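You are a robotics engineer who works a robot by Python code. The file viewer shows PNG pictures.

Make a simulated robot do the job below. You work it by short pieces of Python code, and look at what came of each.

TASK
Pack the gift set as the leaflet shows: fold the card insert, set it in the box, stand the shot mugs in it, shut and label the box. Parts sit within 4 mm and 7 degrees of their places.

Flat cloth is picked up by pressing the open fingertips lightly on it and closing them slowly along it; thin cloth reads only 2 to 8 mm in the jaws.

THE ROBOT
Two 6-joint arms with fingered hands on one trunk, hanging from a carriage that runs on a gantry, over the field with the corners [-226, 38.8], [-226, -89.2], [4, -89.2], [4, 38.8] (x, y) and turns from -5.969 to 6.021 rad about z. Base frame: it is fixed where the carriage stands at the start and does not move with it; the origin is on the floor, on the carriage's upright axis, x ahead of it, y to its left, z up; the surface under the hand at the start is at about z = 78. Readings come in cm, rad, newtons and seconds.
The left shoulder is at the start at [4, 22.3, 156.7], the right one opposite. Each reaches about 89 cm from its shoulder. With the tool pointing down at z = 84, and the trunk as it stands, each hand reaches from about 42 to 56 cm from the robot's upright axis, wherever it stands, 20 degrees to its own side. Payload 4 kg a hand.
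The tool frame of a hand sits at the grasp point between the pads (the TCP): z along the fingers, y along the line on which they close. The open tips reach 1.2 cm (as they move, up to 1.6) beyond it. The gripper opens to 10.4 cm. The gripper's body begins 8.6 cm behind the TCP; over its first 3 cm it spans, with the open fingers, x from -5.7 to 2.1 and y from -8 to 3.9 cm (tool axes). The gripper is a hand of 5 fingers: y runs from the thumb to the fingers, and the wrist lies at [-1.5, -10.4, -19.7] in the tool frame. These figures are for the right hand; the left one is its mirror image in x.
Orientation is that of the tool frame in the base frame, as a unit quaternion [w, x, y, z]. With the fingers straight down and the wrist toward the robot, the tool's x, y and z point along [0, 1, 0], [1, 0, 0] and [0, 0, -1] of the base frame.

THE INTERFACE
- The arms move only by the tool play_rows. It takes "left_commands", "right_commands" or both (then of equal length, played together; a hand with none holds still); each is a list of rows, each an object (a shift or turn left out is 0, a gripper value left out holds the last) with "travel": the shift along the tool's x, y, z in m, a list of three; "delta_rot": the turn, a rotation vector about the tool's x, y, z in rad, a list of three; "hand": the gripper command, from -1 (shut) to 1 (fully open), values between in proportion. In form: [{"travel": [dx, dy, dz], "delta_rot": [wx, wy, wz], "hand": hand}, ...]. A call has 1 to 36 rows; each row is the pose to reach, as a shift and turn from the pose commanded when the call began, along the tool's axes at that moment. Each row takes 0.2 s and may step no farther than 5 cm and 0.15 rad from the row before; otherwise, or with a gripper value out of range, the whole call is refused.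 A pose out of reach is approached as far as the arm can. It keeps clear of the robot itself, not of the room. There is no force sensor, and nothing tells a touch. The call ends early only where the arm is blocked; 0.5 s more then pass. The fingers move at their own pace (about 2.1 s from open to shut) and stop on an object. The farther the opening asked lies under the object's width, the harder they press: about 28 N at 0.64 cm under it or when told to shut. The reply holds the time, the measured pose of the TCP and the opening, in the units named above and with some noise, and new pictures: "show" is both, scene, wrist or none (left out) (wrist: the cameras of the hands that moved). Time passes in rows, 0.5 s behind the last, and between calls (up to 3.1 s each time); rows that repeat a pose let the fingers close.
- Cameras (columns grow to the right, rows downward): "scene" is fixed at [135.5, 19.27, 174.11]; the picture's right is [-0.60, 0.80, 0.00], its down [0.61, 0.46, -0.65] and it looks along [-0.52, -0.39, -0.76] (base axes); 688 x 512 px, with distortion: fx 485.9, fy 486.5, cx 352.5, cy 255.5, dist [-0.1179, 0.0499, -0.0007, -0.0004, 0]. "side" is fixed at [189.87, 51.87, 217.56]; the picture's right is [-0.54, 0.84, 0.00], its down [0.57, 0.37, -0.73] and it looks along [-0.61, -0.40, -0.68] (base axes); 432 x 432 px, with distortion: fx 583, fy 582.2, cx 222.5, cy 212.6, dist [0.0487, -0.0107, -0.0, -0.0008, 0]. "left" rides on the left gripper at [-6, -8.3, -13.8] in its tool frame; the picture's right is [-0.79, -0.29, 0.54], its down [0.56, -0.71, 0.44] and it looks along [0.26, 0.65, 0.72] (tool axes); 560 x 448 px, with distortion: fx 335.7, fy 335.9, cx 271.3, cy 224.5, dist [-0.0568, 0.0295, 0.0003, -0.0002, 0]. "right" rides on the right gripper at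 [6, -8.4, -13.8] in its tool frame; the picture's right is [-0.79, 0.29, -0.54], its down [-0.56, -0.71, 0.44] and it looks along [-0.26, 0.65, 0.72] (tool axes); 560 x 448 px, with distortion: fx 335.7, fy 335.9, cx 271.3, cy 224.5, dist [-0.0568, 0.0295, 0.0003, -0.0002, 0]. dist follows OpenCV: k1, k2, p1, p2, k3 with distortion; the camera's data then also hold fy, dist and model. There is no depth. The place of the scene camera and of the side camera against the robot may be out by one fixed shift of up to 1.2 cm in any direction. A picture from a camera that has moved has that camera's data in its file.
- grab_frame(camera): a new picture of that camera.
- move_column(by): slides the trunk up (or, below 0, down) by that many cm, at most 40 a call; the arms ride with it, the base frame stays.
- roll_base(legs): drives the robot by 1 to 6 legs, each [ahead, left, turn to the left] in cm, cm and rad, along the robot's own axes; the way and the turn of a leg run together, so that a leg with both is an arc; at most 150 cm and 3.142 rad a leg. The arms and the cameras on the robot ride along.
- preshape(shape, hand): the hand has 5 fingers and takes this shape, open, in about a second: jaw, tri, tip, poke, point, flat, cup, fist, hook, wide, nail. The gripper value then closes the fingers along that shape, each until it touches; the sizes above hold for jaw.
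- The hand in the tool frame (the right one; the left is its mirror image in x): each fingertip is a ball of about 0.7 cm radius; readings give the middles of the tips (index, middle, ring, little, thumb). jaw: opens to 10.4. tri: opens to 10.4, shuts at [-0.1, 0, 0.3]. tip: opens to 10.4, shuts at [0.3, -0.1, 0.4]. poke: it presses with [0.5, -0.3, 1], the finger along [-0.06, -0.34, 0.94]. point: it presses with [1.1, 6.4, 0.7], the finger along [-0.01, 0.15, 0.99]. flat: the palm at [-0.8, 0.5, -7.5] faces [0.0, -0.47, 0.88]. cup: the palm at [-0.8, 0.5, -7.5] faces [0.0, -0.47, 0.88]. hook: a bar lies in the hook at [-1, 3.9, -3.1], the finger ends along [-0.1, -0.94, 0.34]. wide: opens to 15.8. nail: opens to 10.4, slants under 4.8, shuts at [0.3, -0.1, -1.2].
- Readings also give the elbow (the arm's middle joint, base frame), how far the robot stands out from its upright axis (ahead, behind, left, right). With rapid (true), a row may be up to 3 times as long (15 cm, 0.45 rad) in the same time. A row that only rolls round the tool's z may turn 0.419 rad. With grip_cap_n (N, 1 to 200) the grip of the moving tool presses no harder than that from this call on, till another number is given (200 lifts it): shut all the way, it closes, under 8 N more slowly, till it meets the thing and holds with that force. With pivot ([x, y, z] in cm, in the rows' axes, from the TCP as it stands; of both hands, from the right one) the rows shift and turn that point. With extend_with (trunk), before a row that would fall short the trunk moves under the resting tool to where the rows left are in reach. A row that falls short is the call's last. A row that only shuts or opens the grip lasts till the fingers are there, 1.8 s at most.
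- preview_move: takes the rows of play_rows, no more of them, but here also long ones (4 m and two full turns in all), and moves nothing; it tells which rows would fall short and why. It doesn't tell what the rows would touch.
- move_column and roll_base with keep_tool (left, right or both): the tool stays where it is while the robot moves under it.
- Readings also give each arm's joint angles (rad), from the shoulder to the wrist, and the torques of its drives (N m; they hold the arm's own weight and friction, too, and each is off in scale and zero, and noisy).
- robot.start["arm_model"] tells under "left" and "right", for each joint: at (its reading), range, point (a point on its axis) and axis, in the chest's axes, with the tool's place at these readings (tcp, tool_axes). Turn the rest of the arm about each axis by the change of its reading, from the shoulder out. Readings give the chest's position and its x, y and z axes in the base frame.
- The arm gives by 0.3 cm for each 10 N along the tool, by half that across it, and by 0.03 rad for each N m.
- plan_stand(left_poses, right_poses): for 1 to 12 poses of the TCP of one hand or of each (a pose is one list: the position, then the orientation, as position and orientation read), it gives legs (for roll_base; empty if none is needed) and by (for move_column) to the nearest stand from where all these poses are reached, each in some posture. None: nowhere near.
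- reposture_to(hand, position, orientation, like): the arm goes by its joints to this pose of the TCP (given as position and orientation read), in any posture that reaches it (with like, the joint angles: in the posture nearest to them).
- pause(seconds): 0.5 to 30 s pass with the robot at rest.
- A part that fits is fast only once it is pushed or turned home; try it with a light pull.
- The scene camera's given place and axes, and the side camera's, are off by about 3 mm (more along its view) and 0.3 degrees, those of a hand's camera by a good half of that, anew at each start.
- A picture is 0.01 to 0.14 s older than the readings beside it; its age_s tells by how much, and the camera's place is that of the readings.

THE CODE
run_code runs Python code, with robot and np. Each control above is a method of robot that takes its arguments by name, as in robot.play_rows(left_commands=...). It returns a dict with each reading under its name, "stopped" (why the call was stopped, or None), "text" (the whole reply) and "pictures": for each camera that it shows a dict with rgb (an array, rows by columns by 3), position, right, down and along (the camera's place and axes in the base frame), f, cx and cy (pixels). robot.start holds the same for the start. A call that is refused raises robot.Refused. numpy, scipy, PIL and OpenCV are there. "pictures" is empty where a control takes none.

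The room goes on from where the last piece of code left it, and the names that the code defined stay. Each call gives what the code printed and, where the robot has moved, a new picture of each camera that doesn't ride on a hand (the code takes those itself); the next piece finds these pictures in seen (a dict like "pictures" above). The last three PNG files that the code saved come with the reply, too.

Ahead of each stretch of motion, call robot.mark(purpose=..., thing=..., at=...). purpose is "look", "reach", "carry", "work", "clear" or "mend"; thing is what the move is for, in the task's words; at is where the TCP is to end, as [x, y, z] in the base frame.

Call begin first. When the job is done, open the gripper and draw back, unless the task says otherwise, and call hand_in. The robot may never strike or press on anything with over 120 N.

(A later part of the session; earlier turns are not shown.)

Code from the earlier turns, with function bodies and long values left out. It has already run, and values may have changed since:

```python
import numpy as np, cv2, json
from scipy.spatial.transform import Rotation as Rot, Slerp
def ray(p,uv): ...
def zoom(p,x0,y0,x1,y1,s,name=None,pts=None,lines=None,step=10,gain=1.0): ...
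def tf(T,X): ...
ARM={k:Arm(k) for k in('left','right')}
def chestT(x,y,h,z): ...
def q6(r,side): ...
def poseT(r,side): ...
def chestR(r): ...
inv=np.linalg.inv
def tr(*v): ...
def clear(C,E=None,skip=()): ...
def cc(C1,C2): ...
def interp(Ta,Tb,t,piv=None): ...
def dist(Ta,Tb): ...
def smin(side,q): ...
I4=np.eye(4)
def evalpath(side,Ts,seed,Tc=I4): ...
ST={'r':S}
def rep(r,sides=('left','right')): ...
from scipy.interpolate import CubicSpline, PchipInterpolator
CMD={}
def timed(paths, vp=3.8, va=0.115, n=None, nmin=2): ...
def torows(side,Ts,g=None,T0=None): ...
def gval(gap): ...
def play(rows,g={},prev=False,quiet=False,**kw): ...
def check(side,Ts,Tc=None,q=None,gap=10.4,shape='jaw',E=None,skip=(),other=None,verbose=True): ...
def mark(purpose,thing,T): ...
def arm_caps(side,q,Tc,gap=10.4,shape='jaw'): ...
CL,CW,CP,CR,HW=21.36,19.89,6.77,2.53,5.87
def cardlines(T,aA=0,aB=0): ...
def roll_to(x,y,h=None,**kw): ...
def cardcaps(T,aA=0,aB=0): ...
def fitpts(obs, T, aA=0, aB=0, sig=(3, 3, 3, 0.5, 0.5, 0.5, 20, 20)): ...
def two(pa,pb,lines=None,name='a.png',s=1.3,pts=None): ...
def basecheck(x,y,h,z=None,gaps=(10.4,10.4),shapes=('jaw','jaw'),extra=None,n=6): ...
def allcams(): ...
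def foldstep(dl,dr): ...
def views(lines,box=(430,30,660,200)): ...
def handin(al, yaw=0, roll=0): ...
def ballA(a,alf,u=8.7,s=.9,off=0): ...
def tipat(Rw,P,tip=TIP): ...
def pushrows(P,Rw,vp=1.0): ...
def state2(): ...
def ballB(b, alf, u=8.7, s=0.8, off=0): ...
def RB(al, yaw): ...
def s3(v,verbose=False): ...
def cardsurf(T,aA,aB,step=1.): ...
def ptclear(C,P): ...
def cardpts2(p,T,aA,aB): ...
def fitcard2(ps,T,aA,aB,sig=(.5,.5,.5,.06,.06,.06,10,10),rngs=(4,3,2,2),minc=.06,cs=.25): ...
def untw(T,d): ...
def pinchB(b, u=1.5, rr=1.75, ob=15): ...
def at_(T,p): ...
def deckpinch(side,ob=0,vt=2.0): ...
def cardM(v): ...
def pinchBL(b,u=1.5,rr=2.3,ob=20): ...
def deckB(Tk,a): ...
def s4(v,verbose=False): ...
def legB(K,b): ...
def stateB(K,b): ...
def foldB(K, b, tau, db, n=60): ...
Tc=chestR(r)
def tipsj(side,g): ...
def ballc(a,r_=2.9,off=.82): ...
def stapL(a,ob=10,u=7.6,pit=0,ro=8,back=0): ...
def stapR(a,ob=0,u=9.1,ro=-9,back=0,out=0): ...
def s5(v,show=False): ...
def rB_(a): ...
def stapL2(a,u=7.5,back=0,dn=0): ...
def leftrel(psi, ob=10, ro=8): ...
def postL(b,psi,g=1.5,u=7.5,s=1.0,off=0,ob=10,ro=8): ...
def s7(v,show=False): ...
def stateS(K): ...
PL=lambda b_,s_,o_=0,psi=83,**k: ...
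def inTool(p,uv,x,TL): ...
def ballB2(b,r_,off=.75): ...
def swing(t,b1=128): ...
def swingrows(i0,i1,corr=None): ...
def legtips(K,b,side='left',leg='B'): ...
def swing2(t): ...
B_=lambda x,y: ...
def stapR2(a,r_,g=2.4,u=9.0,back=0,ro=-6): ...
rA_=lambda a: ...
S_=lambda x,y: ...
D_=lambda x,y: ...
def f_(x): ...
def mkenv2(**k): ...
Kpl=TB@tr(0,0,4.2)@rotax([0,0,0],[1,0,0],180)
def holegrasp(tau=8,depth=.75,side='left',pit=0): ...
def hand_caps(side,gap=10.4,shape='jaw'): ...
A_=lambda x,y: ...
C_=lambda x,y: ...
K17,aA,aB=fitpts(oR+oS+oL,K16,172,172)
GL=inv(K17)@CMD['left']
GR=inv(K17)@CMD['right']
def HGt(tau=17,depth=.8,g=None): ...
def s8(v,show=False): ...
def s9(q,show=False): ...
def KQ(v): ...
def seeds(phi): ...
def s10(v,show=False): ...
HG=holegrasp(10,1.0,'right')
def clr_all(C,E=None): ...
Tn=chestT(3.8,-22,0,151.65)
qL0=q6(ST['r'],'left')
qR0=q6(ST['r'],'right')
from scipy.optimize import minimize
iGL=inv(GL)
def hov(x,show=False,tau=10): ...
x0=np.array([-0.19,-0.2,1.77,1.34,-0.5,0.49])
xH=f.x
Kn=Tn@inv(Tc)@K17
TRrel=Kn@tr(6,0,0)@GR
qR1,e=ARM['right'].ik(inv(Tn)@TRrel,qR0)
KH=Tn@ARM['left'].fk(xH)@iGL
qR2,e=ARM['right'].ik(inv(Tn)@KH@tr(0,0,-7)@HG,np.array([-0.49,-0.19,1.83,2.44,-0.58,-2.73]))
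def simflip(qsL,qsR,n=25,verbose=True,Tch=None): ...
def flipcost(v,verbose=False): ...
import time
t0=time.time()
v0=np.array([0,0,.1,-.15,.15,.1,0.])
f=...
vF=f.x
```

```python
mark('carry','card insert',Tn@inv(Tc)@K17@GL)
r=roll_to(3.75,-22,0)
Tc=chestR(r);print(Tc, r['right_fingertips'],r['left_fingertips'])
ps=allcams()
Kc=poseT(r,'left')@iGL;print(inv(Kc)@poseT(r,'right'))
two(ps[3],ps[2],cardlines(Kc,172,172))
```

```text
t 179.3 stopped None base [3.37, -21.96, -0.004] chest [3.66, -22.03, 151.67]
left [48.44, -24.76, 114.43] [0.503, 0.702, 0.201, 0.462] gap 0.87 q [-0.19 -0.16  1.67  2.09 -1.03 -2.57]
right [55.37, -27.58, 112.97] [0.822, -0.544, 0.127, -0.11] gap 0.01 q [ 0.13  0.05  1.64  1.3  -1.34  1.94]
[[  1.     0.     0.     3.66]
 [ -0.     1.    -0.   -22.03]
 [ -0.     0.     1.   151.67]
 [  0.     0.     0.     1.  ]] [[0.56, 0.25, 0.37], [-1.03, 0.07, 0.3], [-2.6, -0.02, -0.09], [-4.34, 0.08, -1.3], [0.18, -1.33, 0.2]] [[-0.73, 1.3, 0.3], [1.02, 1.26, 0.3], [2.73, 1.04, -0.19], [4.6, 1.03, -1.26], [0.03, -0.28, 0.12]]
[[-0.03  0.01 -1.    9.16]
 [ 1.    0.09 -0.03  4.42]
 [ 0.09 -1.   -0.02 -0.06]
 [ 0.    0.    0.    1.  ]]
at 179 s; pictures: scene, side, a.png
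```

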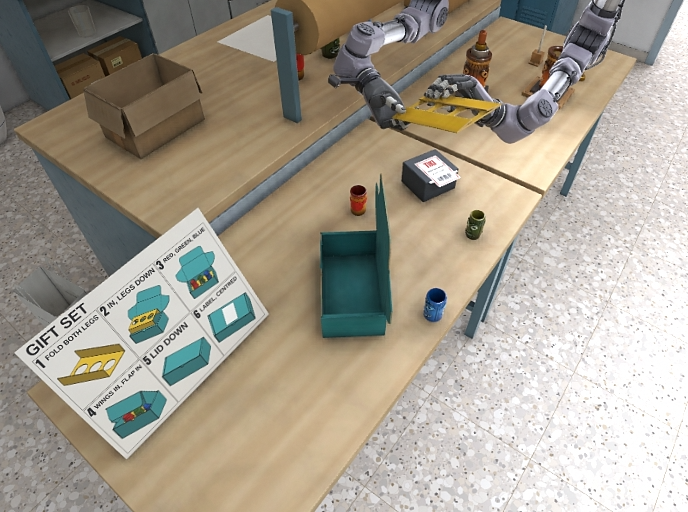

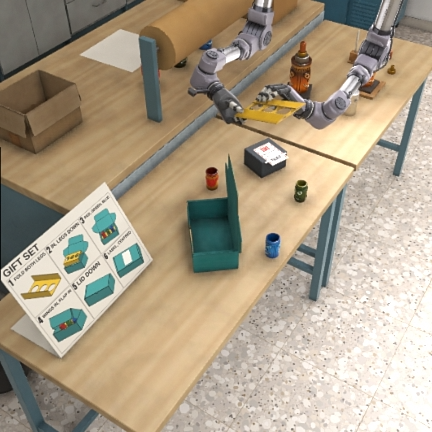

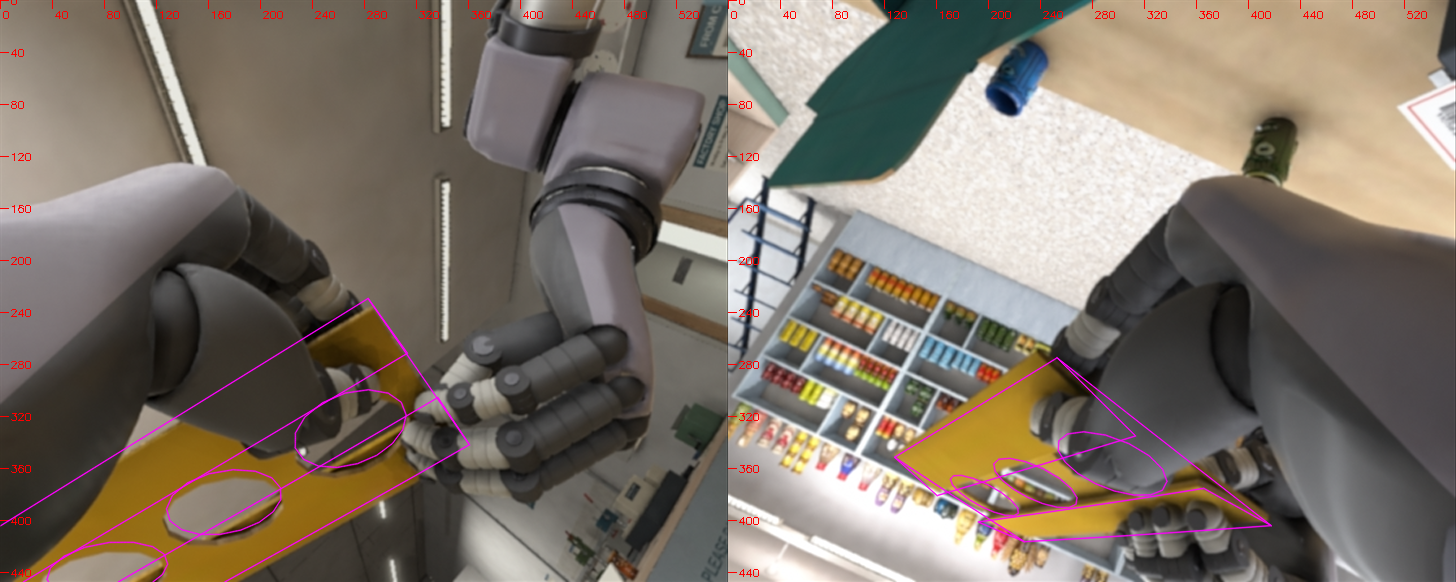

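```python
Kr=CMD['right']@inv(GR)
seq=[(.5,0,0,.4),(1.0,0,0,.67),(1.5,0,.1,.92),(2.0,0,.55,1.17),(2.4,0,1.1,1.27),(2.8,0,1.85,1.27),(3.2,0,2.6,1.27),(3.7,.3,3.4,1.27),(4.5,1.5,3.9,1.2),(5.5,3.4,3.8,1.0),(6.5,5.2,3.2,.6),(7.5,6,2.6,.3)]
rows=[Kr@tr(du,dv,dn)@GR for g_,du,dv,dn in seq]
Q=check('right',rows,gap=4)
mark('clear','card insert',rows[-1])
r=play({'right':rows},g={'right':[gval(s[0]) for s in seq]})
r=rep(robot.preshape(shape='tip',hand='right'));print(r['right_fingertips'])
```

```text
right n 12 ikerr 0.01 margin 0.46 smin 7.9 maxstep 0.05 clear (6.4, 'wristB', 'roll', 11) other None qend [ 0.15  0.2   1.51  1.48 -1.32  1.83]
t 182.2 stopped None base [3.37, -21.96, -0.004] chest [3.67, -22.02, 151.67]
right [55.74, -33.48, 110.45] [0.822, -0.544, 0.127, -0.11] gap 7.57 q [ 0.16  0.2   1.51  1.48 -1.32  1.83]
right meas-cmd [ 0.06  0.15 -0.03] [-0. -0. -0.]
t 183.1 stopped None base [3.37, -21.96, -0.004] chest [3.66, -22.03, 151.67]
left [48.44, -24.75, 114.42] [0.503, 0.702, 0.202, 0.462] gap 0.87 q [-0.19 -0.16  1.67  2.09 -1.03 -2.57]
right [55.75, -33.48, 110.47] [0.822, -0.544, 0.127, -0.11] gap 9.46 q [ 0.16  0.2   1.51  1.48 -1.32  1.83]
[[1.21, 5.74, 0.27], [-0.98, -0.39, -4.16], [-2.57, -0.72, -5.26], [-4.17, -1.11, -5.7], [0.01, -5.99, 0.24]]
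at 183 s; pictures: scene, side
```

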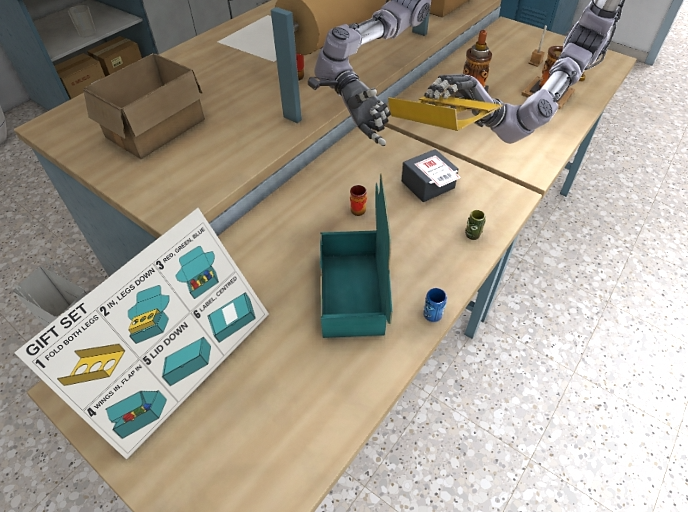

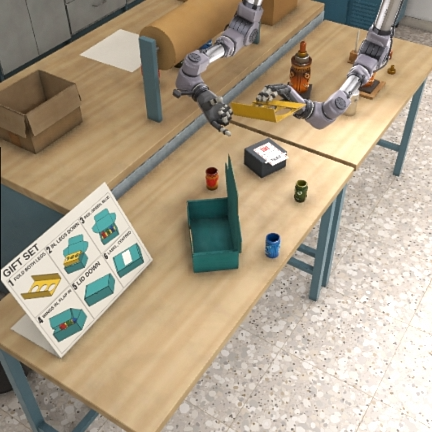

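```python
ps=allcams();Kc=poseT(ST['r'],'left')@iGL
two(ps[3],ps[2],cardlines(Kc,86,172));zoom(ps[0],330,60,530,160,6,'b.png',step=10);zoom(ps[2],100,230,560,448,3,'c.png',step=20,gain=1.3)
```

```text
at 188 s; pictures: a.png, b.png, c.png
```

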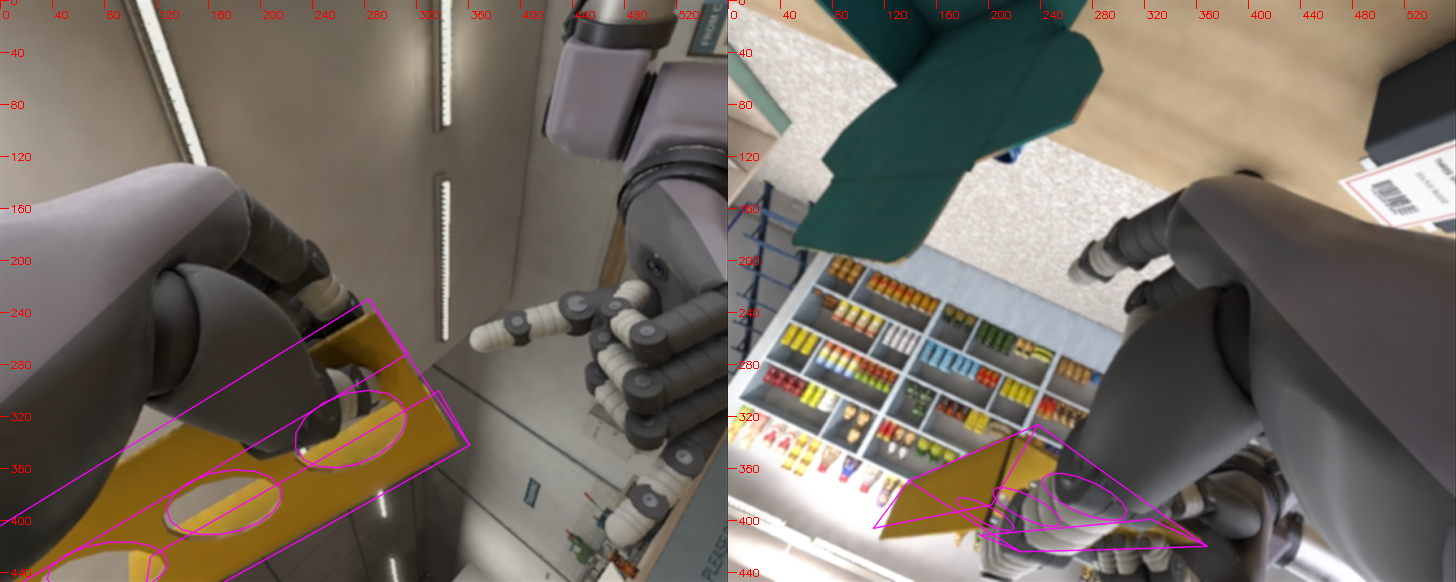

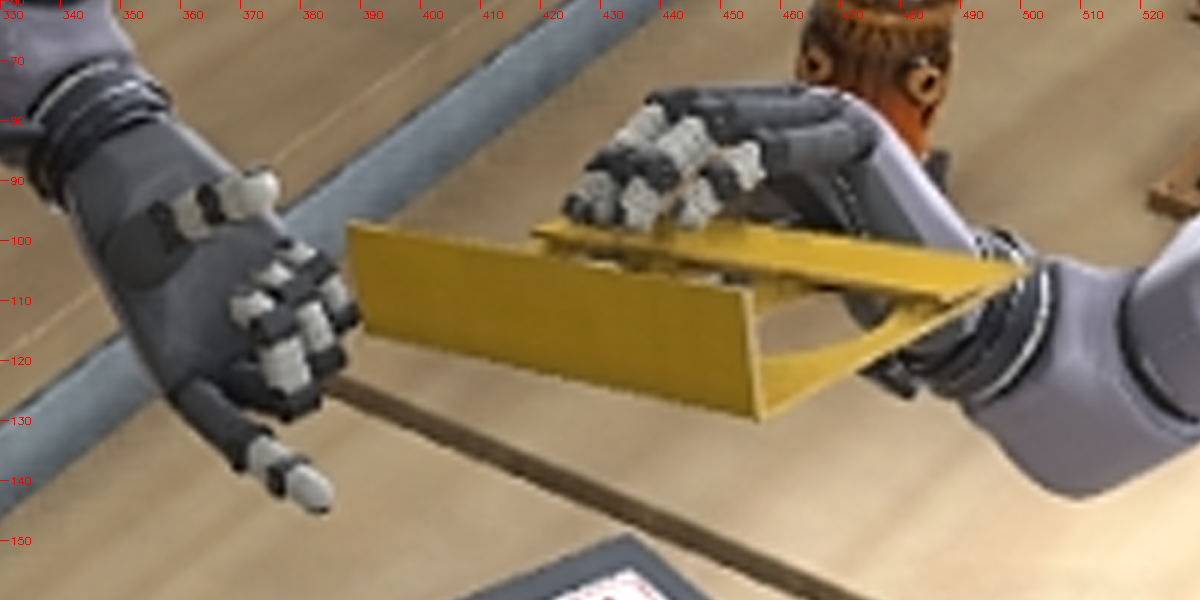

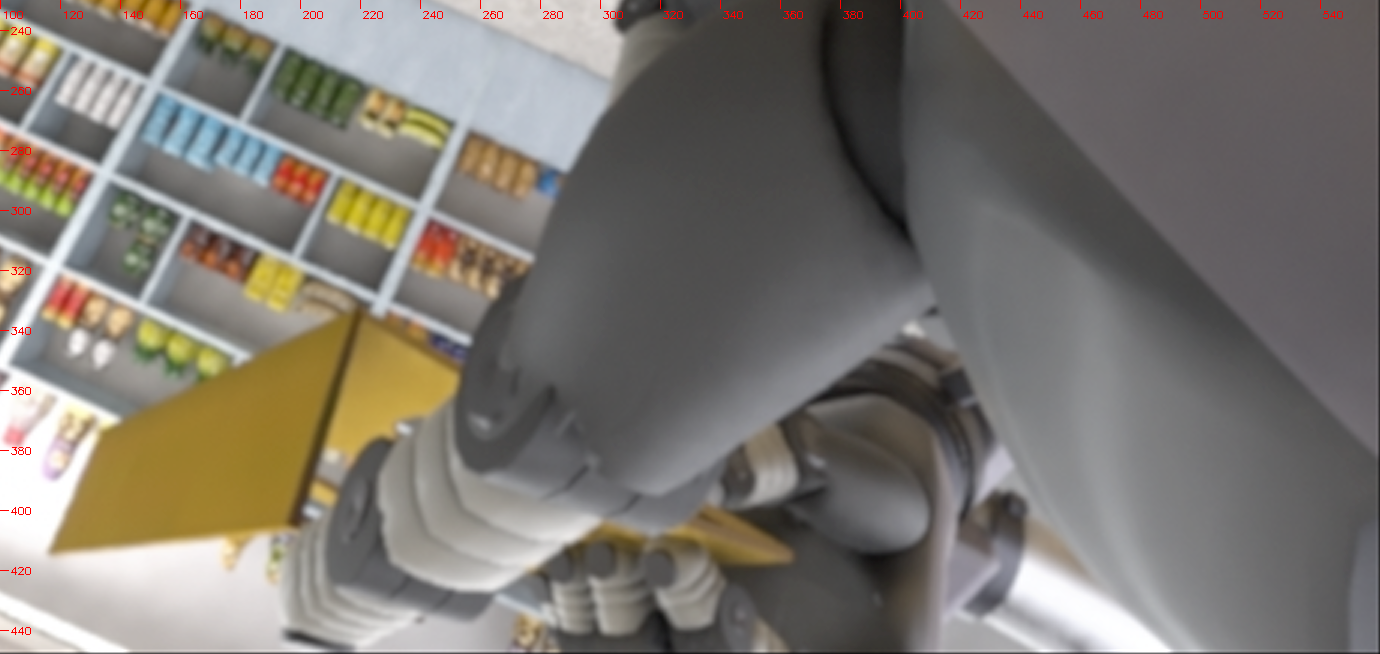

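```python
S=ps[0];Rr=ps[2]
obsS=[(S,('e',1,1),(388.2,97.3)),(S,('c',1,1),(390.3,115.2)),(S,('e',-1,1),(454.7,108.5)),(S,('c',-1,1),(456.7,129.5)),(S,('c',-1,-1),(502,105.2)),(S,('e',1,-1),(418.8,99)),(S,('e',-1,-1),(487.5,109.7))]
obsR=[(Rr,('c',1,1),(220,332.7)),(Rr,('e',1,1),(199,404.7)),(Rr,('c',-1,1),(132.7,373.7)),(Rr,('e',-1,1),(116.7,413.7)),(Rr,('c',1,-1),(365,416))]
for ob in(obsS,obsR,obsS+obsR):
    K,aA,aB=fitpts(ob,Kc,86,172);D=inv(Kc)@K;print(D[:3,3],np.degrees(Rot.from_matrix(D[:3,:3]).as_rotvec()))
zoom(ps[3],0,200,400,448,3.4,'a.png',step=20,gain=1.3,lines=cardlines(K,aA,aB))
zoom(ps[0],340,70,420,160,11,'b.png',step=10,lines=[tf(poseT(ST['r'],'right'),[a,b]) for a,b,rr,n in hand_caps('right',10.4,'tip') if n in('f0','fc','th')])
zoom(ps[3],340,180,560,448,4,'c.png',step=20,gain=1.3,lines=[tf(poseT(ST['r'],'right'),[a,b]) for a,b,rr,n in hand_caps('right',10.4,'tip') if n in('f0','fc','th')])
```

```text
pts res [-0.1 -0.3  1.2  0.3 -0.2 -0.5  0.4  0.3  0.3  0.1 -0.7 -0.2 -0.7  0.2] legs [ 95.14 170.18]
[-0.63  0.29  0.32] [ 4.71 -0.71  1.68]
pts res [ 0.7 -2.3 -0.2  1.2  1.3 -1.  -0.4  1.5 -0.8 -0.1] legs [ 98.44 172.  ]
[0.32 0.59 0.36] [ 3.59 -1.01  1.8 ]
pts res [-0.1  0.6  1.   1.2 -0.5  0.5 -0.1  1.3 -0.5 -0.1 -1.2 -0.1 -1.5  0.2  1.   0.2 -0.2  0.4  2.1  0.2  0.1  1.7 -5.5 -0.3] legs [ 97.41 169.54]
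[-0.42  0.3   0.21] [ 3.47 -0.72  1.62]
at 188 s; pictures: a.png, b.png, c.png
```

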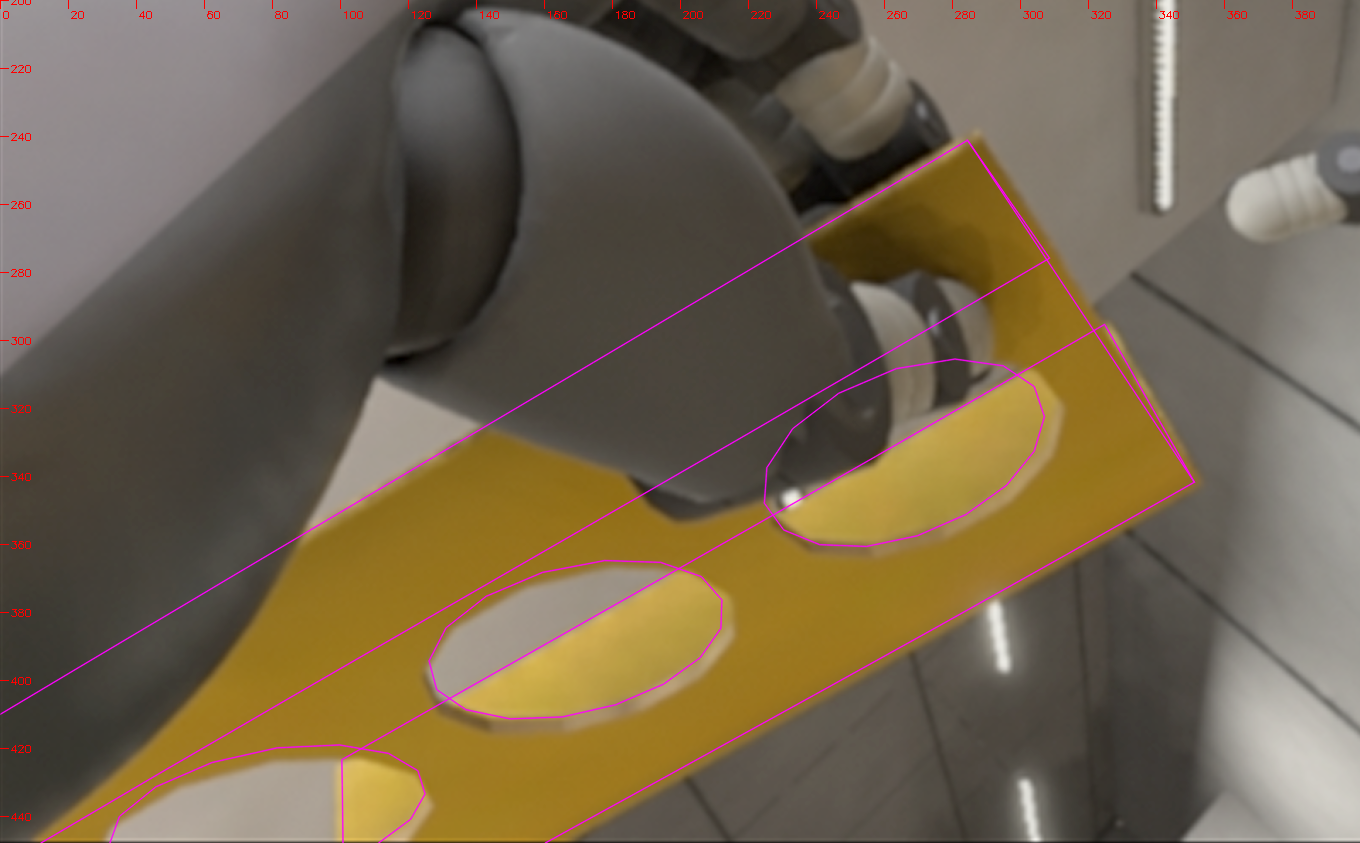

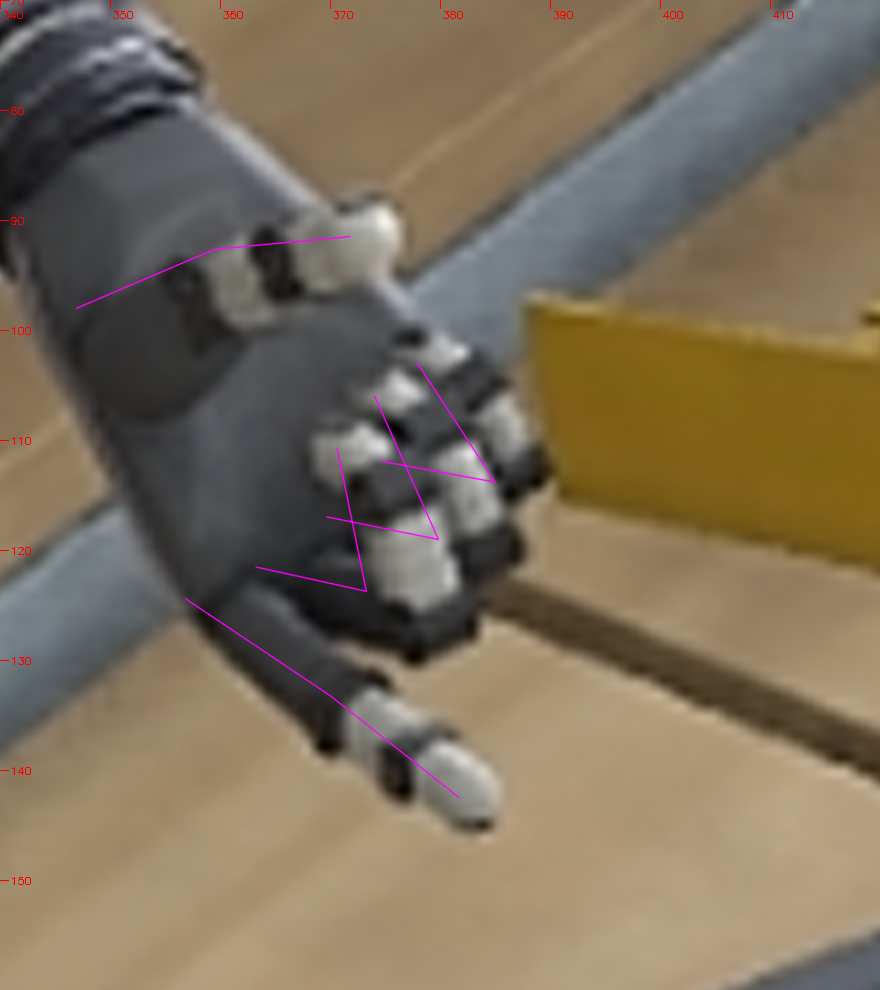

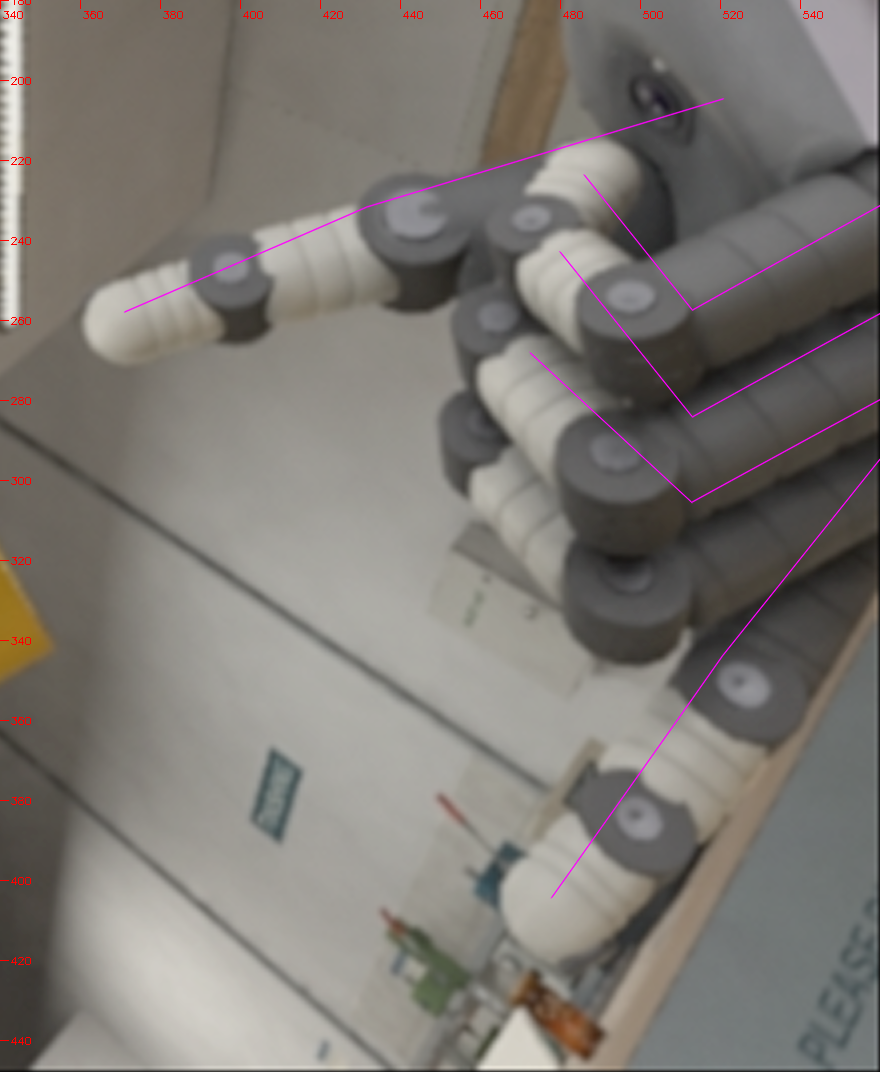

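```python
TR=poseT(ST['r'],'right');Lc=ps[3];iT=inv(TR)
def onx(p,uv,x):
    o=tf(iT,np.array(p['position'],float));d=iT[:3,:3]@np.array(ray(p,uv)).reshape(-1)[-3:];return o+d*(x-o[0])/d[0]
print('cam in tool',tf(iT,np.array(Lc['position'],float)))
P=lambda X,Y:(340+X/4,180+Y/4)
for n,uv,x in(('littlePIP',P(630,297),-5.6),('littleDIP',P(532,218),-5.1),('ringPIP',P(613,452),-3.7),('ringDIP',P(495,315),-3.4),('midPIP',P(625,572),-1.8),('idxPIP',P(745,683),.3),('idxDIP',P(640,818),.4),('idxtip',P(557,905),1.2),('thIP',P(231,266),-.7),('thMP',P(415,214),-.9),('thtip',P(127,322),0),('littletip',P(595,180),-4.17)):
    print(n,onx(Lc,uv,x))
GL2=inv(K)@poseT(ST['r'],'left');print(GL2)
```

```text
cam in tool [-23.31   9.85   4.11]
littlePIP [-5.6   1.68 -4.29]
littleDIP [-5.1  -0.31 -4.5 ]
ringPIP [-3.7   2.57 -3.32]
ringDIP [-3.4  -0.18 -3.72]
midPIP [-1.8   3.38 -2.88]
idxPIP [ 0.3   4.83 -3.69]
idxDIP [ 0.4   5.61 -1.25]
idxtip [1.2  5.9  0.33]
thIP [-0.7  -5.17 -1.88]
thMP [-0.9  -3.95 -5.07]
thtip [ 0.   -5.75  0.28]
littletip [-4.17 -0.84 -6.06]
[[-0.98  0.08  0.2   8.95]
 [ 0.19 -0.15  0.97 -3.76]
 [ 0.11  0.99  0.13 -0.28]
 [ 0.    0.    0.    1.  ]]
at 188 s; pictures: none, as the robot has not moved
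```

```python
_hcold2=hand_caps
def hand_caps(side,gap=10.4,shape='jaw'):
    C=_hcold2(side,gap,shape)
    if shape not in('tip','tri'):return C
    m=np.array([1 if side=='right' else -1,1,1]);P=lambda *a:np.array(a,float)*m
    C=[c for c in C if c[3]!='fc']
    F=[((-.8,2.8,-8.6),(-1,3.4,-2.9),(-1,.4,-2.7),(-1,-.4,-4.2)),((-2.9,2.5,-9),(-2.9,2.6,-3.3),(-2.65,-.2,-3.7),(-2.6,-.7,-5.3)),((-4.8,2,-9.5),(-4.85,1.8,-4.3),(-4.35,-.3,-4.5),(-4.2,-1.1,-5.7))]
    for f in F[(1 if shape=='tri' else 0):]:C+=[(P(*a),P(*b),.88,'fc') for a,b in zip(f[:-1],f[1:])]
    return C
Tp_=chestT(3.8,-22,np.radians(35),130)
for tau in(4,7,10):
  for pit in(-6,0,6):
    H=tr(0,-.3,0)@holegrasp(tau,1.0,'right',pit);out={}
    for dz in(8,4,2,0):
        q,e=ARM['right'].ik(inv(Tp_)@tr(0,0,dz)@Kpl@H,np.array([.5,.45,1.2,.55,-1.1,0]),it=60)
        for d,n,k in clr_all(arm_caps('right',q,Tp_,8.5,'tip')):
            if d<1.6:out[(n,k)]=min(d,out.get((n,k),9))
    print(tau,pit,'wrist',tf(H,[-1.5,-10.4,-19.7]),out)
```

```text
4 -6 wrist [ -8.36   1.92 -19.87] {('cam', 'flap'): -1.1, ('fore', 'flap'): -1.6, ('wristA', 'flap'): -1.9, ('cam', 'lid'): -1.1, ('fc', 'front'): 0.4, ('wristA', 'lid'): -0.4, ('fore', 'lid'): 0.2, ('fore', 'wingN0'): 1.1}
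4 0 wrist [-10.5    1.92 -18.88] {('cam', 'flap'): -1.1, ('wristA', 'flap'): -2.0, ('fore', 'flap'): -0.8, ('cam', 'lid'): -1.1, ('wristA', 'lid'): -1.0, ('fc', 'front'): 0.4, ('cam', 'wingN0'): 1.0, ('fore', 'lid'): -0.3, ('cam', 'wingN1'): 1.0, ('fore', 'wingN0'): 0.3, ('wristA', 'wingN0'): 0.6, ('cam', 'wingN2'): 1.0, ('fore', 'wingN1'): 1.0, ('wristA', 'wingN1'): 1.2, ('fore', 'wingN2'): 1.5}
4 6 wrist [-12.52   1.92 -17.68] {('wristA', 'flap'): -1.9, ('cam', 'flap'): -1.1, ('fore', 'flap'): -0.7, ('cam', 'lid'): -1.1, ('cam', 'wingN0'): -0.5, ('cam', 'wingN1'): -0.5, ('wristA', 'lid'): -1.6, ('cam', 'wingN2'): -0.5, ('fore', 'lid'): -0.4, ('wristA', 'wingN0'): -0.7, ('fc', 'front'): 0.4, ('fore', 'wingN0'): -0.2, ('wristA', 'wingN1'): -0.1, ('fore', 'wingN1'): 0.2, ('wristA', 'wingN2'): 0.6, ('fore', 'wingN2'): 0.8}
7 -6 wrist [ -8.37   2.95 -19.73] {('cam', 'flap'): -0.2, ('fore', 'flap'): -0.5, ('wristA', 'flap'): -0.8, ('cam', 'lid'): -0.2, ('fc', 'front'): 0.1, ('wristA', 'lid'): 0.6, ('fore', 'lid'): 0.9}
7 0 wrist [-10.5    2.95 -18.74] {('cam', 'flap'): -0.2, ('wristA', 'flap'): -0.9, ('fore', 'flap'): -0.0, ('cam', 'lid'): -0.2, ('fc', 'front'): 0.2, ('wristA', 'lid'): 0.0, ('cam', 'wingN0'): 1.3, ('fore', 'lid'): 0.6, ('fore', 'wingN0'): 0.9, ('cam', 'wingN1'): 1.3, ('cam', 'wingN2'): 1.3, ('wristA', 'wingN0'): 1.5}
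7 6 wrist [-12.5    2.95 -17.54] {('wristA', 'flap'): -0.8, ('cam', 'flap'): -0.2, ('fore', 'flap'): 0.4, ('cam', 'lid'): -0.2, ('cam', 'wingN0'): 0.0, ('cam', 'wingN1'): 0.0, ('wristA', 'lid'): -0.4, ('fc', 'front'): 0.2, ('cam', 'wingN2'): 0.0, ('wristA', 'wingN0'): 0.3, ('fore', 'lid'): 0.8, ('fore', 'wingN0'): 0.8, ('fore', 'wingN1'): 0.9, ('wristA', 'wingN1'): 0.9, ('fore', 'wingN2'): 1.4, ('wristA', 'wingN2'): 1.4}
10 -6 wrist [ -8.39   3.98 -19.53] {('cam', 'flap'): 0.6, ('wristA', 'flap'): 0.3, ('fore', 'flap'): 0.5, ('cam', 'lid'): 0.6, ('fc', 'front'): -0.2, ('fore', 'lid'): 1.5}
10 0 wrist [-10.5    3.98 -18.54] {('cam', 'flap'): 0.6, ('wristA', 'flap'): 0.2, ('cam', 'lid'): 0.6, ('fore', 'flap'): 0.9, ('fc', 'front'): -0.2, ('wristA', 'lid'): 1.1, ('fore', 'lid'): 1.5}
10 6 wrist [-12.48   3.98 -17.34] {('cam', 'flap'): 0.6, ('wristA', 'flap'): 0.3, ('cam', 'lid'): 0.6, ('fore', 'flap'): 1.5, ('fc', 'front'): -0.1, ('cam', 'wingN0'): 0.8, ('cam', 'wingN1'): 0.8, ('cam', 'wingN2'): 0.8, ('wristA', 'lid'): 0.7, ('wristA', 'wingN0'): 1.4}
at 188 s; pictures: none, as the robot has not moved
```

```python
GL=GL2.copy();iGL=inv(GL);Tn=chestR(ST['r']);Tc=Tn
HG=tr(0,-.3,0)@holegrasp(9.5,1.0,'right')
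qL0=q6(ST['r'],'left');qR1=q6(ST['r'],'right')
def hov(x,show=False):
    Tk=ARM['left'].fk(x)@iGL;H=HG
    b,Qr,m2,s2=evalpath('right',[Tk@H,Tk@tr(0,0,-3)@H,Tk@tr(0,0,-6)@H],hov.seed)
    w=(Tn@Tk)[:3,3]
    a,Ql,m1,s1=evalpath('left',[Tk@GL,Tk@tr(0,-4,2.8)@GL,Tk@tr(2,-9,2.8)@GL],x)
    pen=max(0,108-w[2])*.02+max(0,w[0]-52)*.03+max(0,w[2]-122)*.05
    if show:
        CLc=arm_caps('left',x,Tn,1);CRc=arm_caps('right',Qr[0],Tn,9,'tip')
        print('L',Ql.round(2),m1,s1,'\nR',Qr.round(2),m2,s2,'\n',(Tn@Tk).round(2),clear(CLc+CRc+cardcaps(Tn@Tk,96,172))[0],cc(CLc,CRc))
    return -min(a,b,.9)+pen+.01*np.abs(x-qL0).sum()+.01*np.abs(Qr[0]-qR1).sum()
hov.seed=np.array([-0.31,-0.15,1.64,2.53,-0.57,-2.79])
f=minimize(hov,xH,method='Nelder-Mead',options=dict(maxfev=600,xatol=.01,fatol=.003,initial_simplex=np.vstack([xH,xH+np.eye(6)*.1])))
print(f.fun);hov(f.x,True);xH=f.x
KH=Tn@ARM['left'].fk(xH)@iGL
qR2,e=ARM['right'].ik(inv(Tn)@KH@tr(0,0,-6)@HG,np.array([-0.49,-0.19,1.83,2.44,-0.58,-2.73]));print(qR2,e)
flipcost(vF,True)
```

```text
-0.6270684366484424
L [[-0.19 -0.18  1.8   1.58 -0.7   0.35]
 [-0.11 -0.03  1.68  1.78 -0.67  0.28]
 [-0.11  0.12  1.69  1.92 -0.65  0.29]] 0.22288220204500853 4.441666125392353 
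R [[-0.33 -0.14  1.67  2.55 -0.58 -2.78]
 [-0.42 -0.16  1.76  2.51 -0.59 -2.75]
 [-0.51 -0.17  1.85  2.48 -0.6  -2.73]] 0.2223103292235873 4.453218452842866 
 [[  0.3    0.08   0.95  48.77]
 [  0.26  -0.96   0.   -27.32]
 [  0.92   0.25  -0.31 108.64]
 [  0.     0.     0.     1.  ]] (11.3, 'card', 'printer') (1.8, 'f2', 'f0')
[-0.51 -0.17  1.85  2.48 -0.6  -2.73] 0.0187387615705412
(10.1, 'f0', 'fc') (3.9, 'card', 'th') (14.7, 'card', 'wristA') (6.6, 'wristB', 'roll') 6.5 7.9 [ 58.  -9. 122.] [ 56. -33. 111.]
(9.1, 'f0', 'th') (6.8, 'card', 'th') (15.2, 'card', 'wristA') (6.3, 'wristB', 'roll') 6.5 7.6 [ 61.  -8. 120.] [ 52. -33. 109.]
(9.8, 'f0', 'th') (7.5, 'card', 'f0') (15.3, 'card', 'wristB') (7.1, 'wristB', 'roll') 6.4 7.3 [ 62.  -8. 117.] [ 49. -32. 108.]
(12.2, 'f0', 'th') (7.7, 'card', 'f0') (15.3, 'card', 'wristB') (7.4, 'elbow', 'roll') 6.3 7.0 [ 63.  -8. 115.] [ 46. -32. 107.]
(12.6, 'th', 'f0') (7.8, 'card', 'f0') (15.3, 'card', 'wristB') (7.5, 'elbow', 'roll') 6.1 6.6 [ 64.  -8. 112.] [ 44. -31. 105.]
(12.6, 'th', 'f0') (7.8, 'card', 'f0') (15.3, 'card', 'wristB') (7.2, 'card', 'flap') 6.0 6.3 [ 63.  -9. 108.] [ 42. -31. 104.]
(12.4, 'th', 'f0') (7.7, 'card', 'f0') (15.3, 'card', 'wristB') (6.4, 'card', 'flap') 5.8 6.0 [ 62. -10. 105.] [ 40. -30. 104.]
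(11.8, 'th', 'f0') (7.6, 'card', 'f0') (15.2, 'card', 'wristB') (6.6, 'card', 'flap') 5.7 5.7 [ 60. -12. 101.] [ 40. -30. 103.]
(10.6, 'th', 'f0') (7.3, 'card', 'f0') (15.2, 'card', 'wristB') (6.6, 'card', 'lid') 5.5 5.3 [ 57. -14.  99.] [ 40. -29. 103.]
(9.2, 'th', 'f0') (6.8, 'card', 'f0') (15.2, 'card', 'wristB') (6.0, 'card', 'wingN1') 5.3 5.0 [ 55. -18.  97.] [ 40. -28. 104.]
(7.4, 'th', 'f0') (6.5, 'card', 'f0') (15.2, 'card', 'wristB') (5.7, 'card', 'wingN2') 5.2 4.8 [ 51. -21.  97.] [ 41. -27. 106.]
(5.5, 'th', 'f0') (5.9, 'card', 'f0') (15.2, 'card', 'wristB') (8.5, 'card', 'wingN2') 5.0 4.6 [ 48. -26.  97.] [ 42. -27. 108.]
(3.8, 'th', 'f0') (5.0, 'card', 'f0') (15.3, 'card', 'wristB') (9.4, 'elbow', 'tiki') 4.9 4.5 [ 46. -30.  99.] [ 44. -27. 110.]
at 188 s; pictures: none, as the robot has not moved
```

```python
def jp2(side,qs,Tc,T0=None,T1=None,n=200,s=None):
    qs=np.array(qs);s=np.linspace(0,1,len(qs)) if s is None else s
    Q=PchipInterpolator(s,qs)(np.linspace(0,1,n));Ts=[Tc@ARM[side].fk(q) for q in Q]
    E0=inv(Ts[0])@T0 if T0 is not None else I4;E1=inv(Ts[-1])@T1 if T1 is not None else I4
    return [T@interp(E0,E1,t) for T,t in zip(Ts,np.linspace(0,1,n))]
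v=vF;mL=(qL0+xH)/2+np.r_[v[0],v[1],v[2],0,0,0];mR=(qR1+qR2)/2+np.r_[v[3],v[4],v[5],0,v[6],0]
rows=timed({'left':jp2('left',[qL0,mL,xH],Tn,CMD['left']),'right':jp2('right',[qR1,mR,qR2],Tn,CMD['right'])},va=.138)
print(len(rows['left']),max(dist(a,b)[1] for a,b in zip(rows['right'][:-1],rows['right'][1:])))
pr=play(rows,prev=True)
```

```text
29 0.13181275100644976
PREVIEW right hand would fall short: row 27 (row 27: the arm would meet the robot's body; short by 1.3 cm and 5.882 rad; another posture of the arm reaches the last pose; with extend_with the robot looks for a place from which the rows are in reach)
left fingertips at the last pose, as now bent (base frame): [[52.3, -21.1, 116.3], [52.1, -21.9, 114.8], [51.5, -22.3, 113.2], [50.7, -22.0, 111.2], [50.7, -21.6, 116.1]]
right fingertips at the last pose, as now bent (base frame): [[45.8, -25.3, 115.5], [39.6, -29.2, 111.6], [39.1, -30.9, 111.8], [38.7, -32.7, 111.9], [42.2, -28.3, 104.7]]
at 190 s; pictures: scene, side
```

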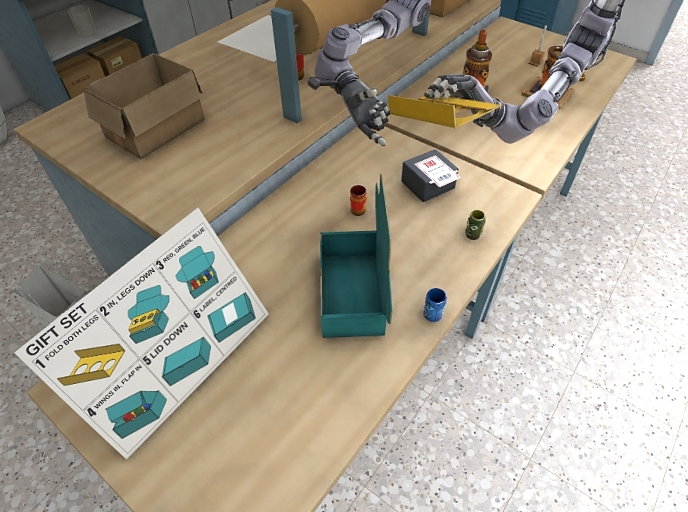

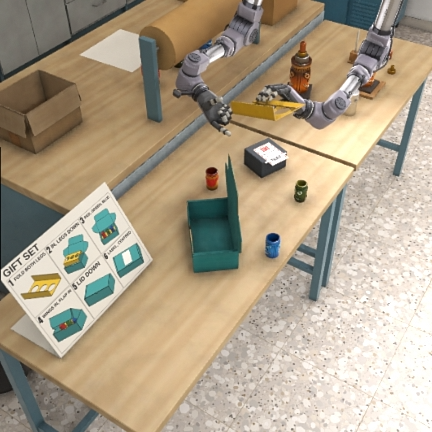

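```python
rr=torows('right',rows['right']);print(np.array([x['delta_rot'] for x in rr])[22:])
rr=torows('left',rows['left']);print(np.array([x['delta_rot'] for x in rr])[22:])
```

```text
[[-0.86 -0.85 -2.52]
 [-0.99 -0.88 -2.59]
 [-1.14 -0.92 -2.64]
 [-1.29 -0.96 -2.67]
 [ 1.39  0.95  2.56]
 [ 1.45  0.94  2.44]
 [ 1.47  0.94  2.4 ]]
[[ 0.29 -0.93 -1.67]
 [ 0.27 -0.96 -1.78]
 [ 0.25 -0.99 -1.9 ]
 [ 0.23 -1.02 -2.02]
 [ 0.2  -1.05 -2.14]
 [ 0.18 -1.07 -2.24]
 [ 0.17 -1.08 -2.27]]
at 190 s; pictures: none, as the robot has not moved
```

```python
def torows(side,Ts,g=None,T0=None):
    T0=CMD[side] if T0 is None else T0;iT=inv(T0);rows=[];pv=np.zeros(3)
    for i,T in enumerate(Ts):
        D=iT@T;w=Rot.from_matrix(D[:3,:3]).as_rotvec();a=np.linalg.norm(w)
        if a>1:w=min([w,w*(a-2*np.pi)/a],key=lambda x:np.linalg.norm(x-pv))
        pv=w;row={'travel':[float(x) for x in D[:3,3]/100],'delta_rot':[float(x) for x in w]}
        gi=g[i] if isinstance(g,(list,np.ndarray)) else g
        if gi is not None:row['hand']=float(np.clip(gi,-1,1))
        rows.append(row)
    return rows
rr=np.array([x['delta_rot'] for x in torows('right',rows['right'])]);print(np.linalg.norm(np.diff(rr,axis=0),axis=1))
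pr=play(rows,prev=True)
```

```text
[0.11 0.13 0.13 0.13 0.13 0.13 0.13 0.13 0.13 0.13 0.13 0.13 0.13 0.13 0.13 0.13 0.14 0.14 0.14 0.14 0.14 0.15 0.15 0.16 0.16 0.17 0.14 0.05]
PREVIEW every row is in reach
left fingertips at the last pose, as now bent (base frame): [[52.3, -21.1, 116.3], [52.1, -21.9, 114.8], [51.6, -22.3, 113.2], [50.7, -22.0, 111.2], [50.7, -21.6, 116.1]]
right fingertips at the last pose, as now bent (base frame): [[45.8, -25.3, 115.5], [39.6, -29.2, 111.6], [39.1, -30.9, 111.8], [38.7, -32.7, 111.9], [42.2, -28.3, 104.7]]
at 192 s; pictures: scene, side
```

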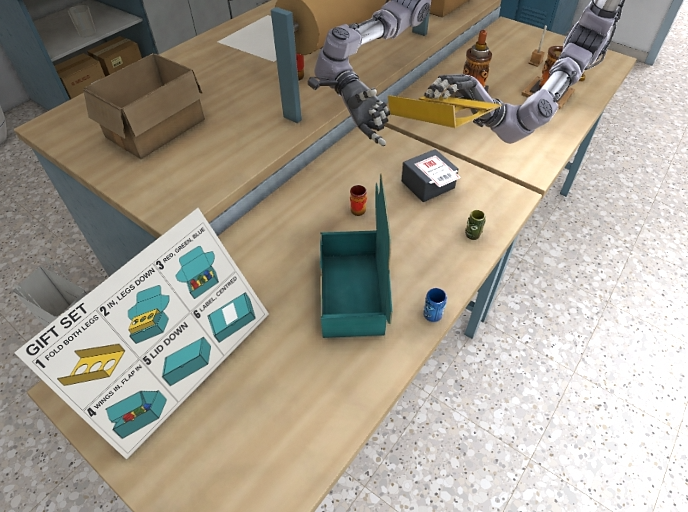

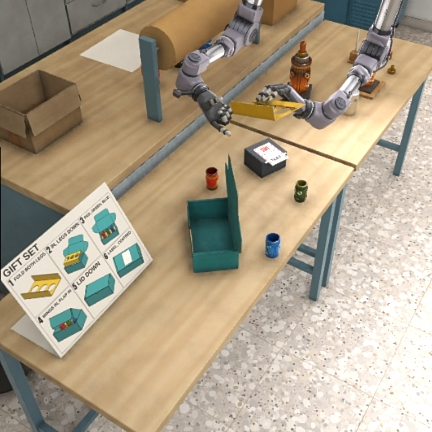

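```python
mark('reach','card insert',rows['right'][-1])
try:
    r=play(rows,g={'right':1.0})
except robot.Refused as e:
    print('refused',e)
    rows=timed({'left':jp2('left',[qL0,mL,xH],Tn,CMD['left']),'right':jp2('right',[qR1,mR,qR2],Tn,CMD['right'])},va=.116)
    r=play(rows,g={'right':1.0})
ps=allcams();Kc=poseT(r,'left')@iGL
two(ps[3],ps[2],cardlines(Kc,96,170));zoom(ps[0],360,70,520,200,6,'b.png',step=10)
```

```text
t 199.1 stopped None base [3.37, -21.96, -0.004] chest [3.67, -22.03, 151.67]
left [50.96, -21.34, 115.99] [-0.586, -0.261, -0.489, 0.591] gap 0.67 q [-0.19 -0.18  1.8   1.57 -0.7   0.36]
right [43.92, -27.45, 110.3] [0.391, 0.493, 0.655, 0.418] gap 9.42 q [-0.51 -0.17  1.85  2.47 -0.6  -2.72]
left meas-cmd [ 0.12 -0.01 -0.01] [-0.04  0.2  -0.07]
right meas-cmd [ 0.1   0.05 -0.01] [-0.09 -0.08  0.  ]
at 202 s; pictures: scene, side, a.png, b.png
```

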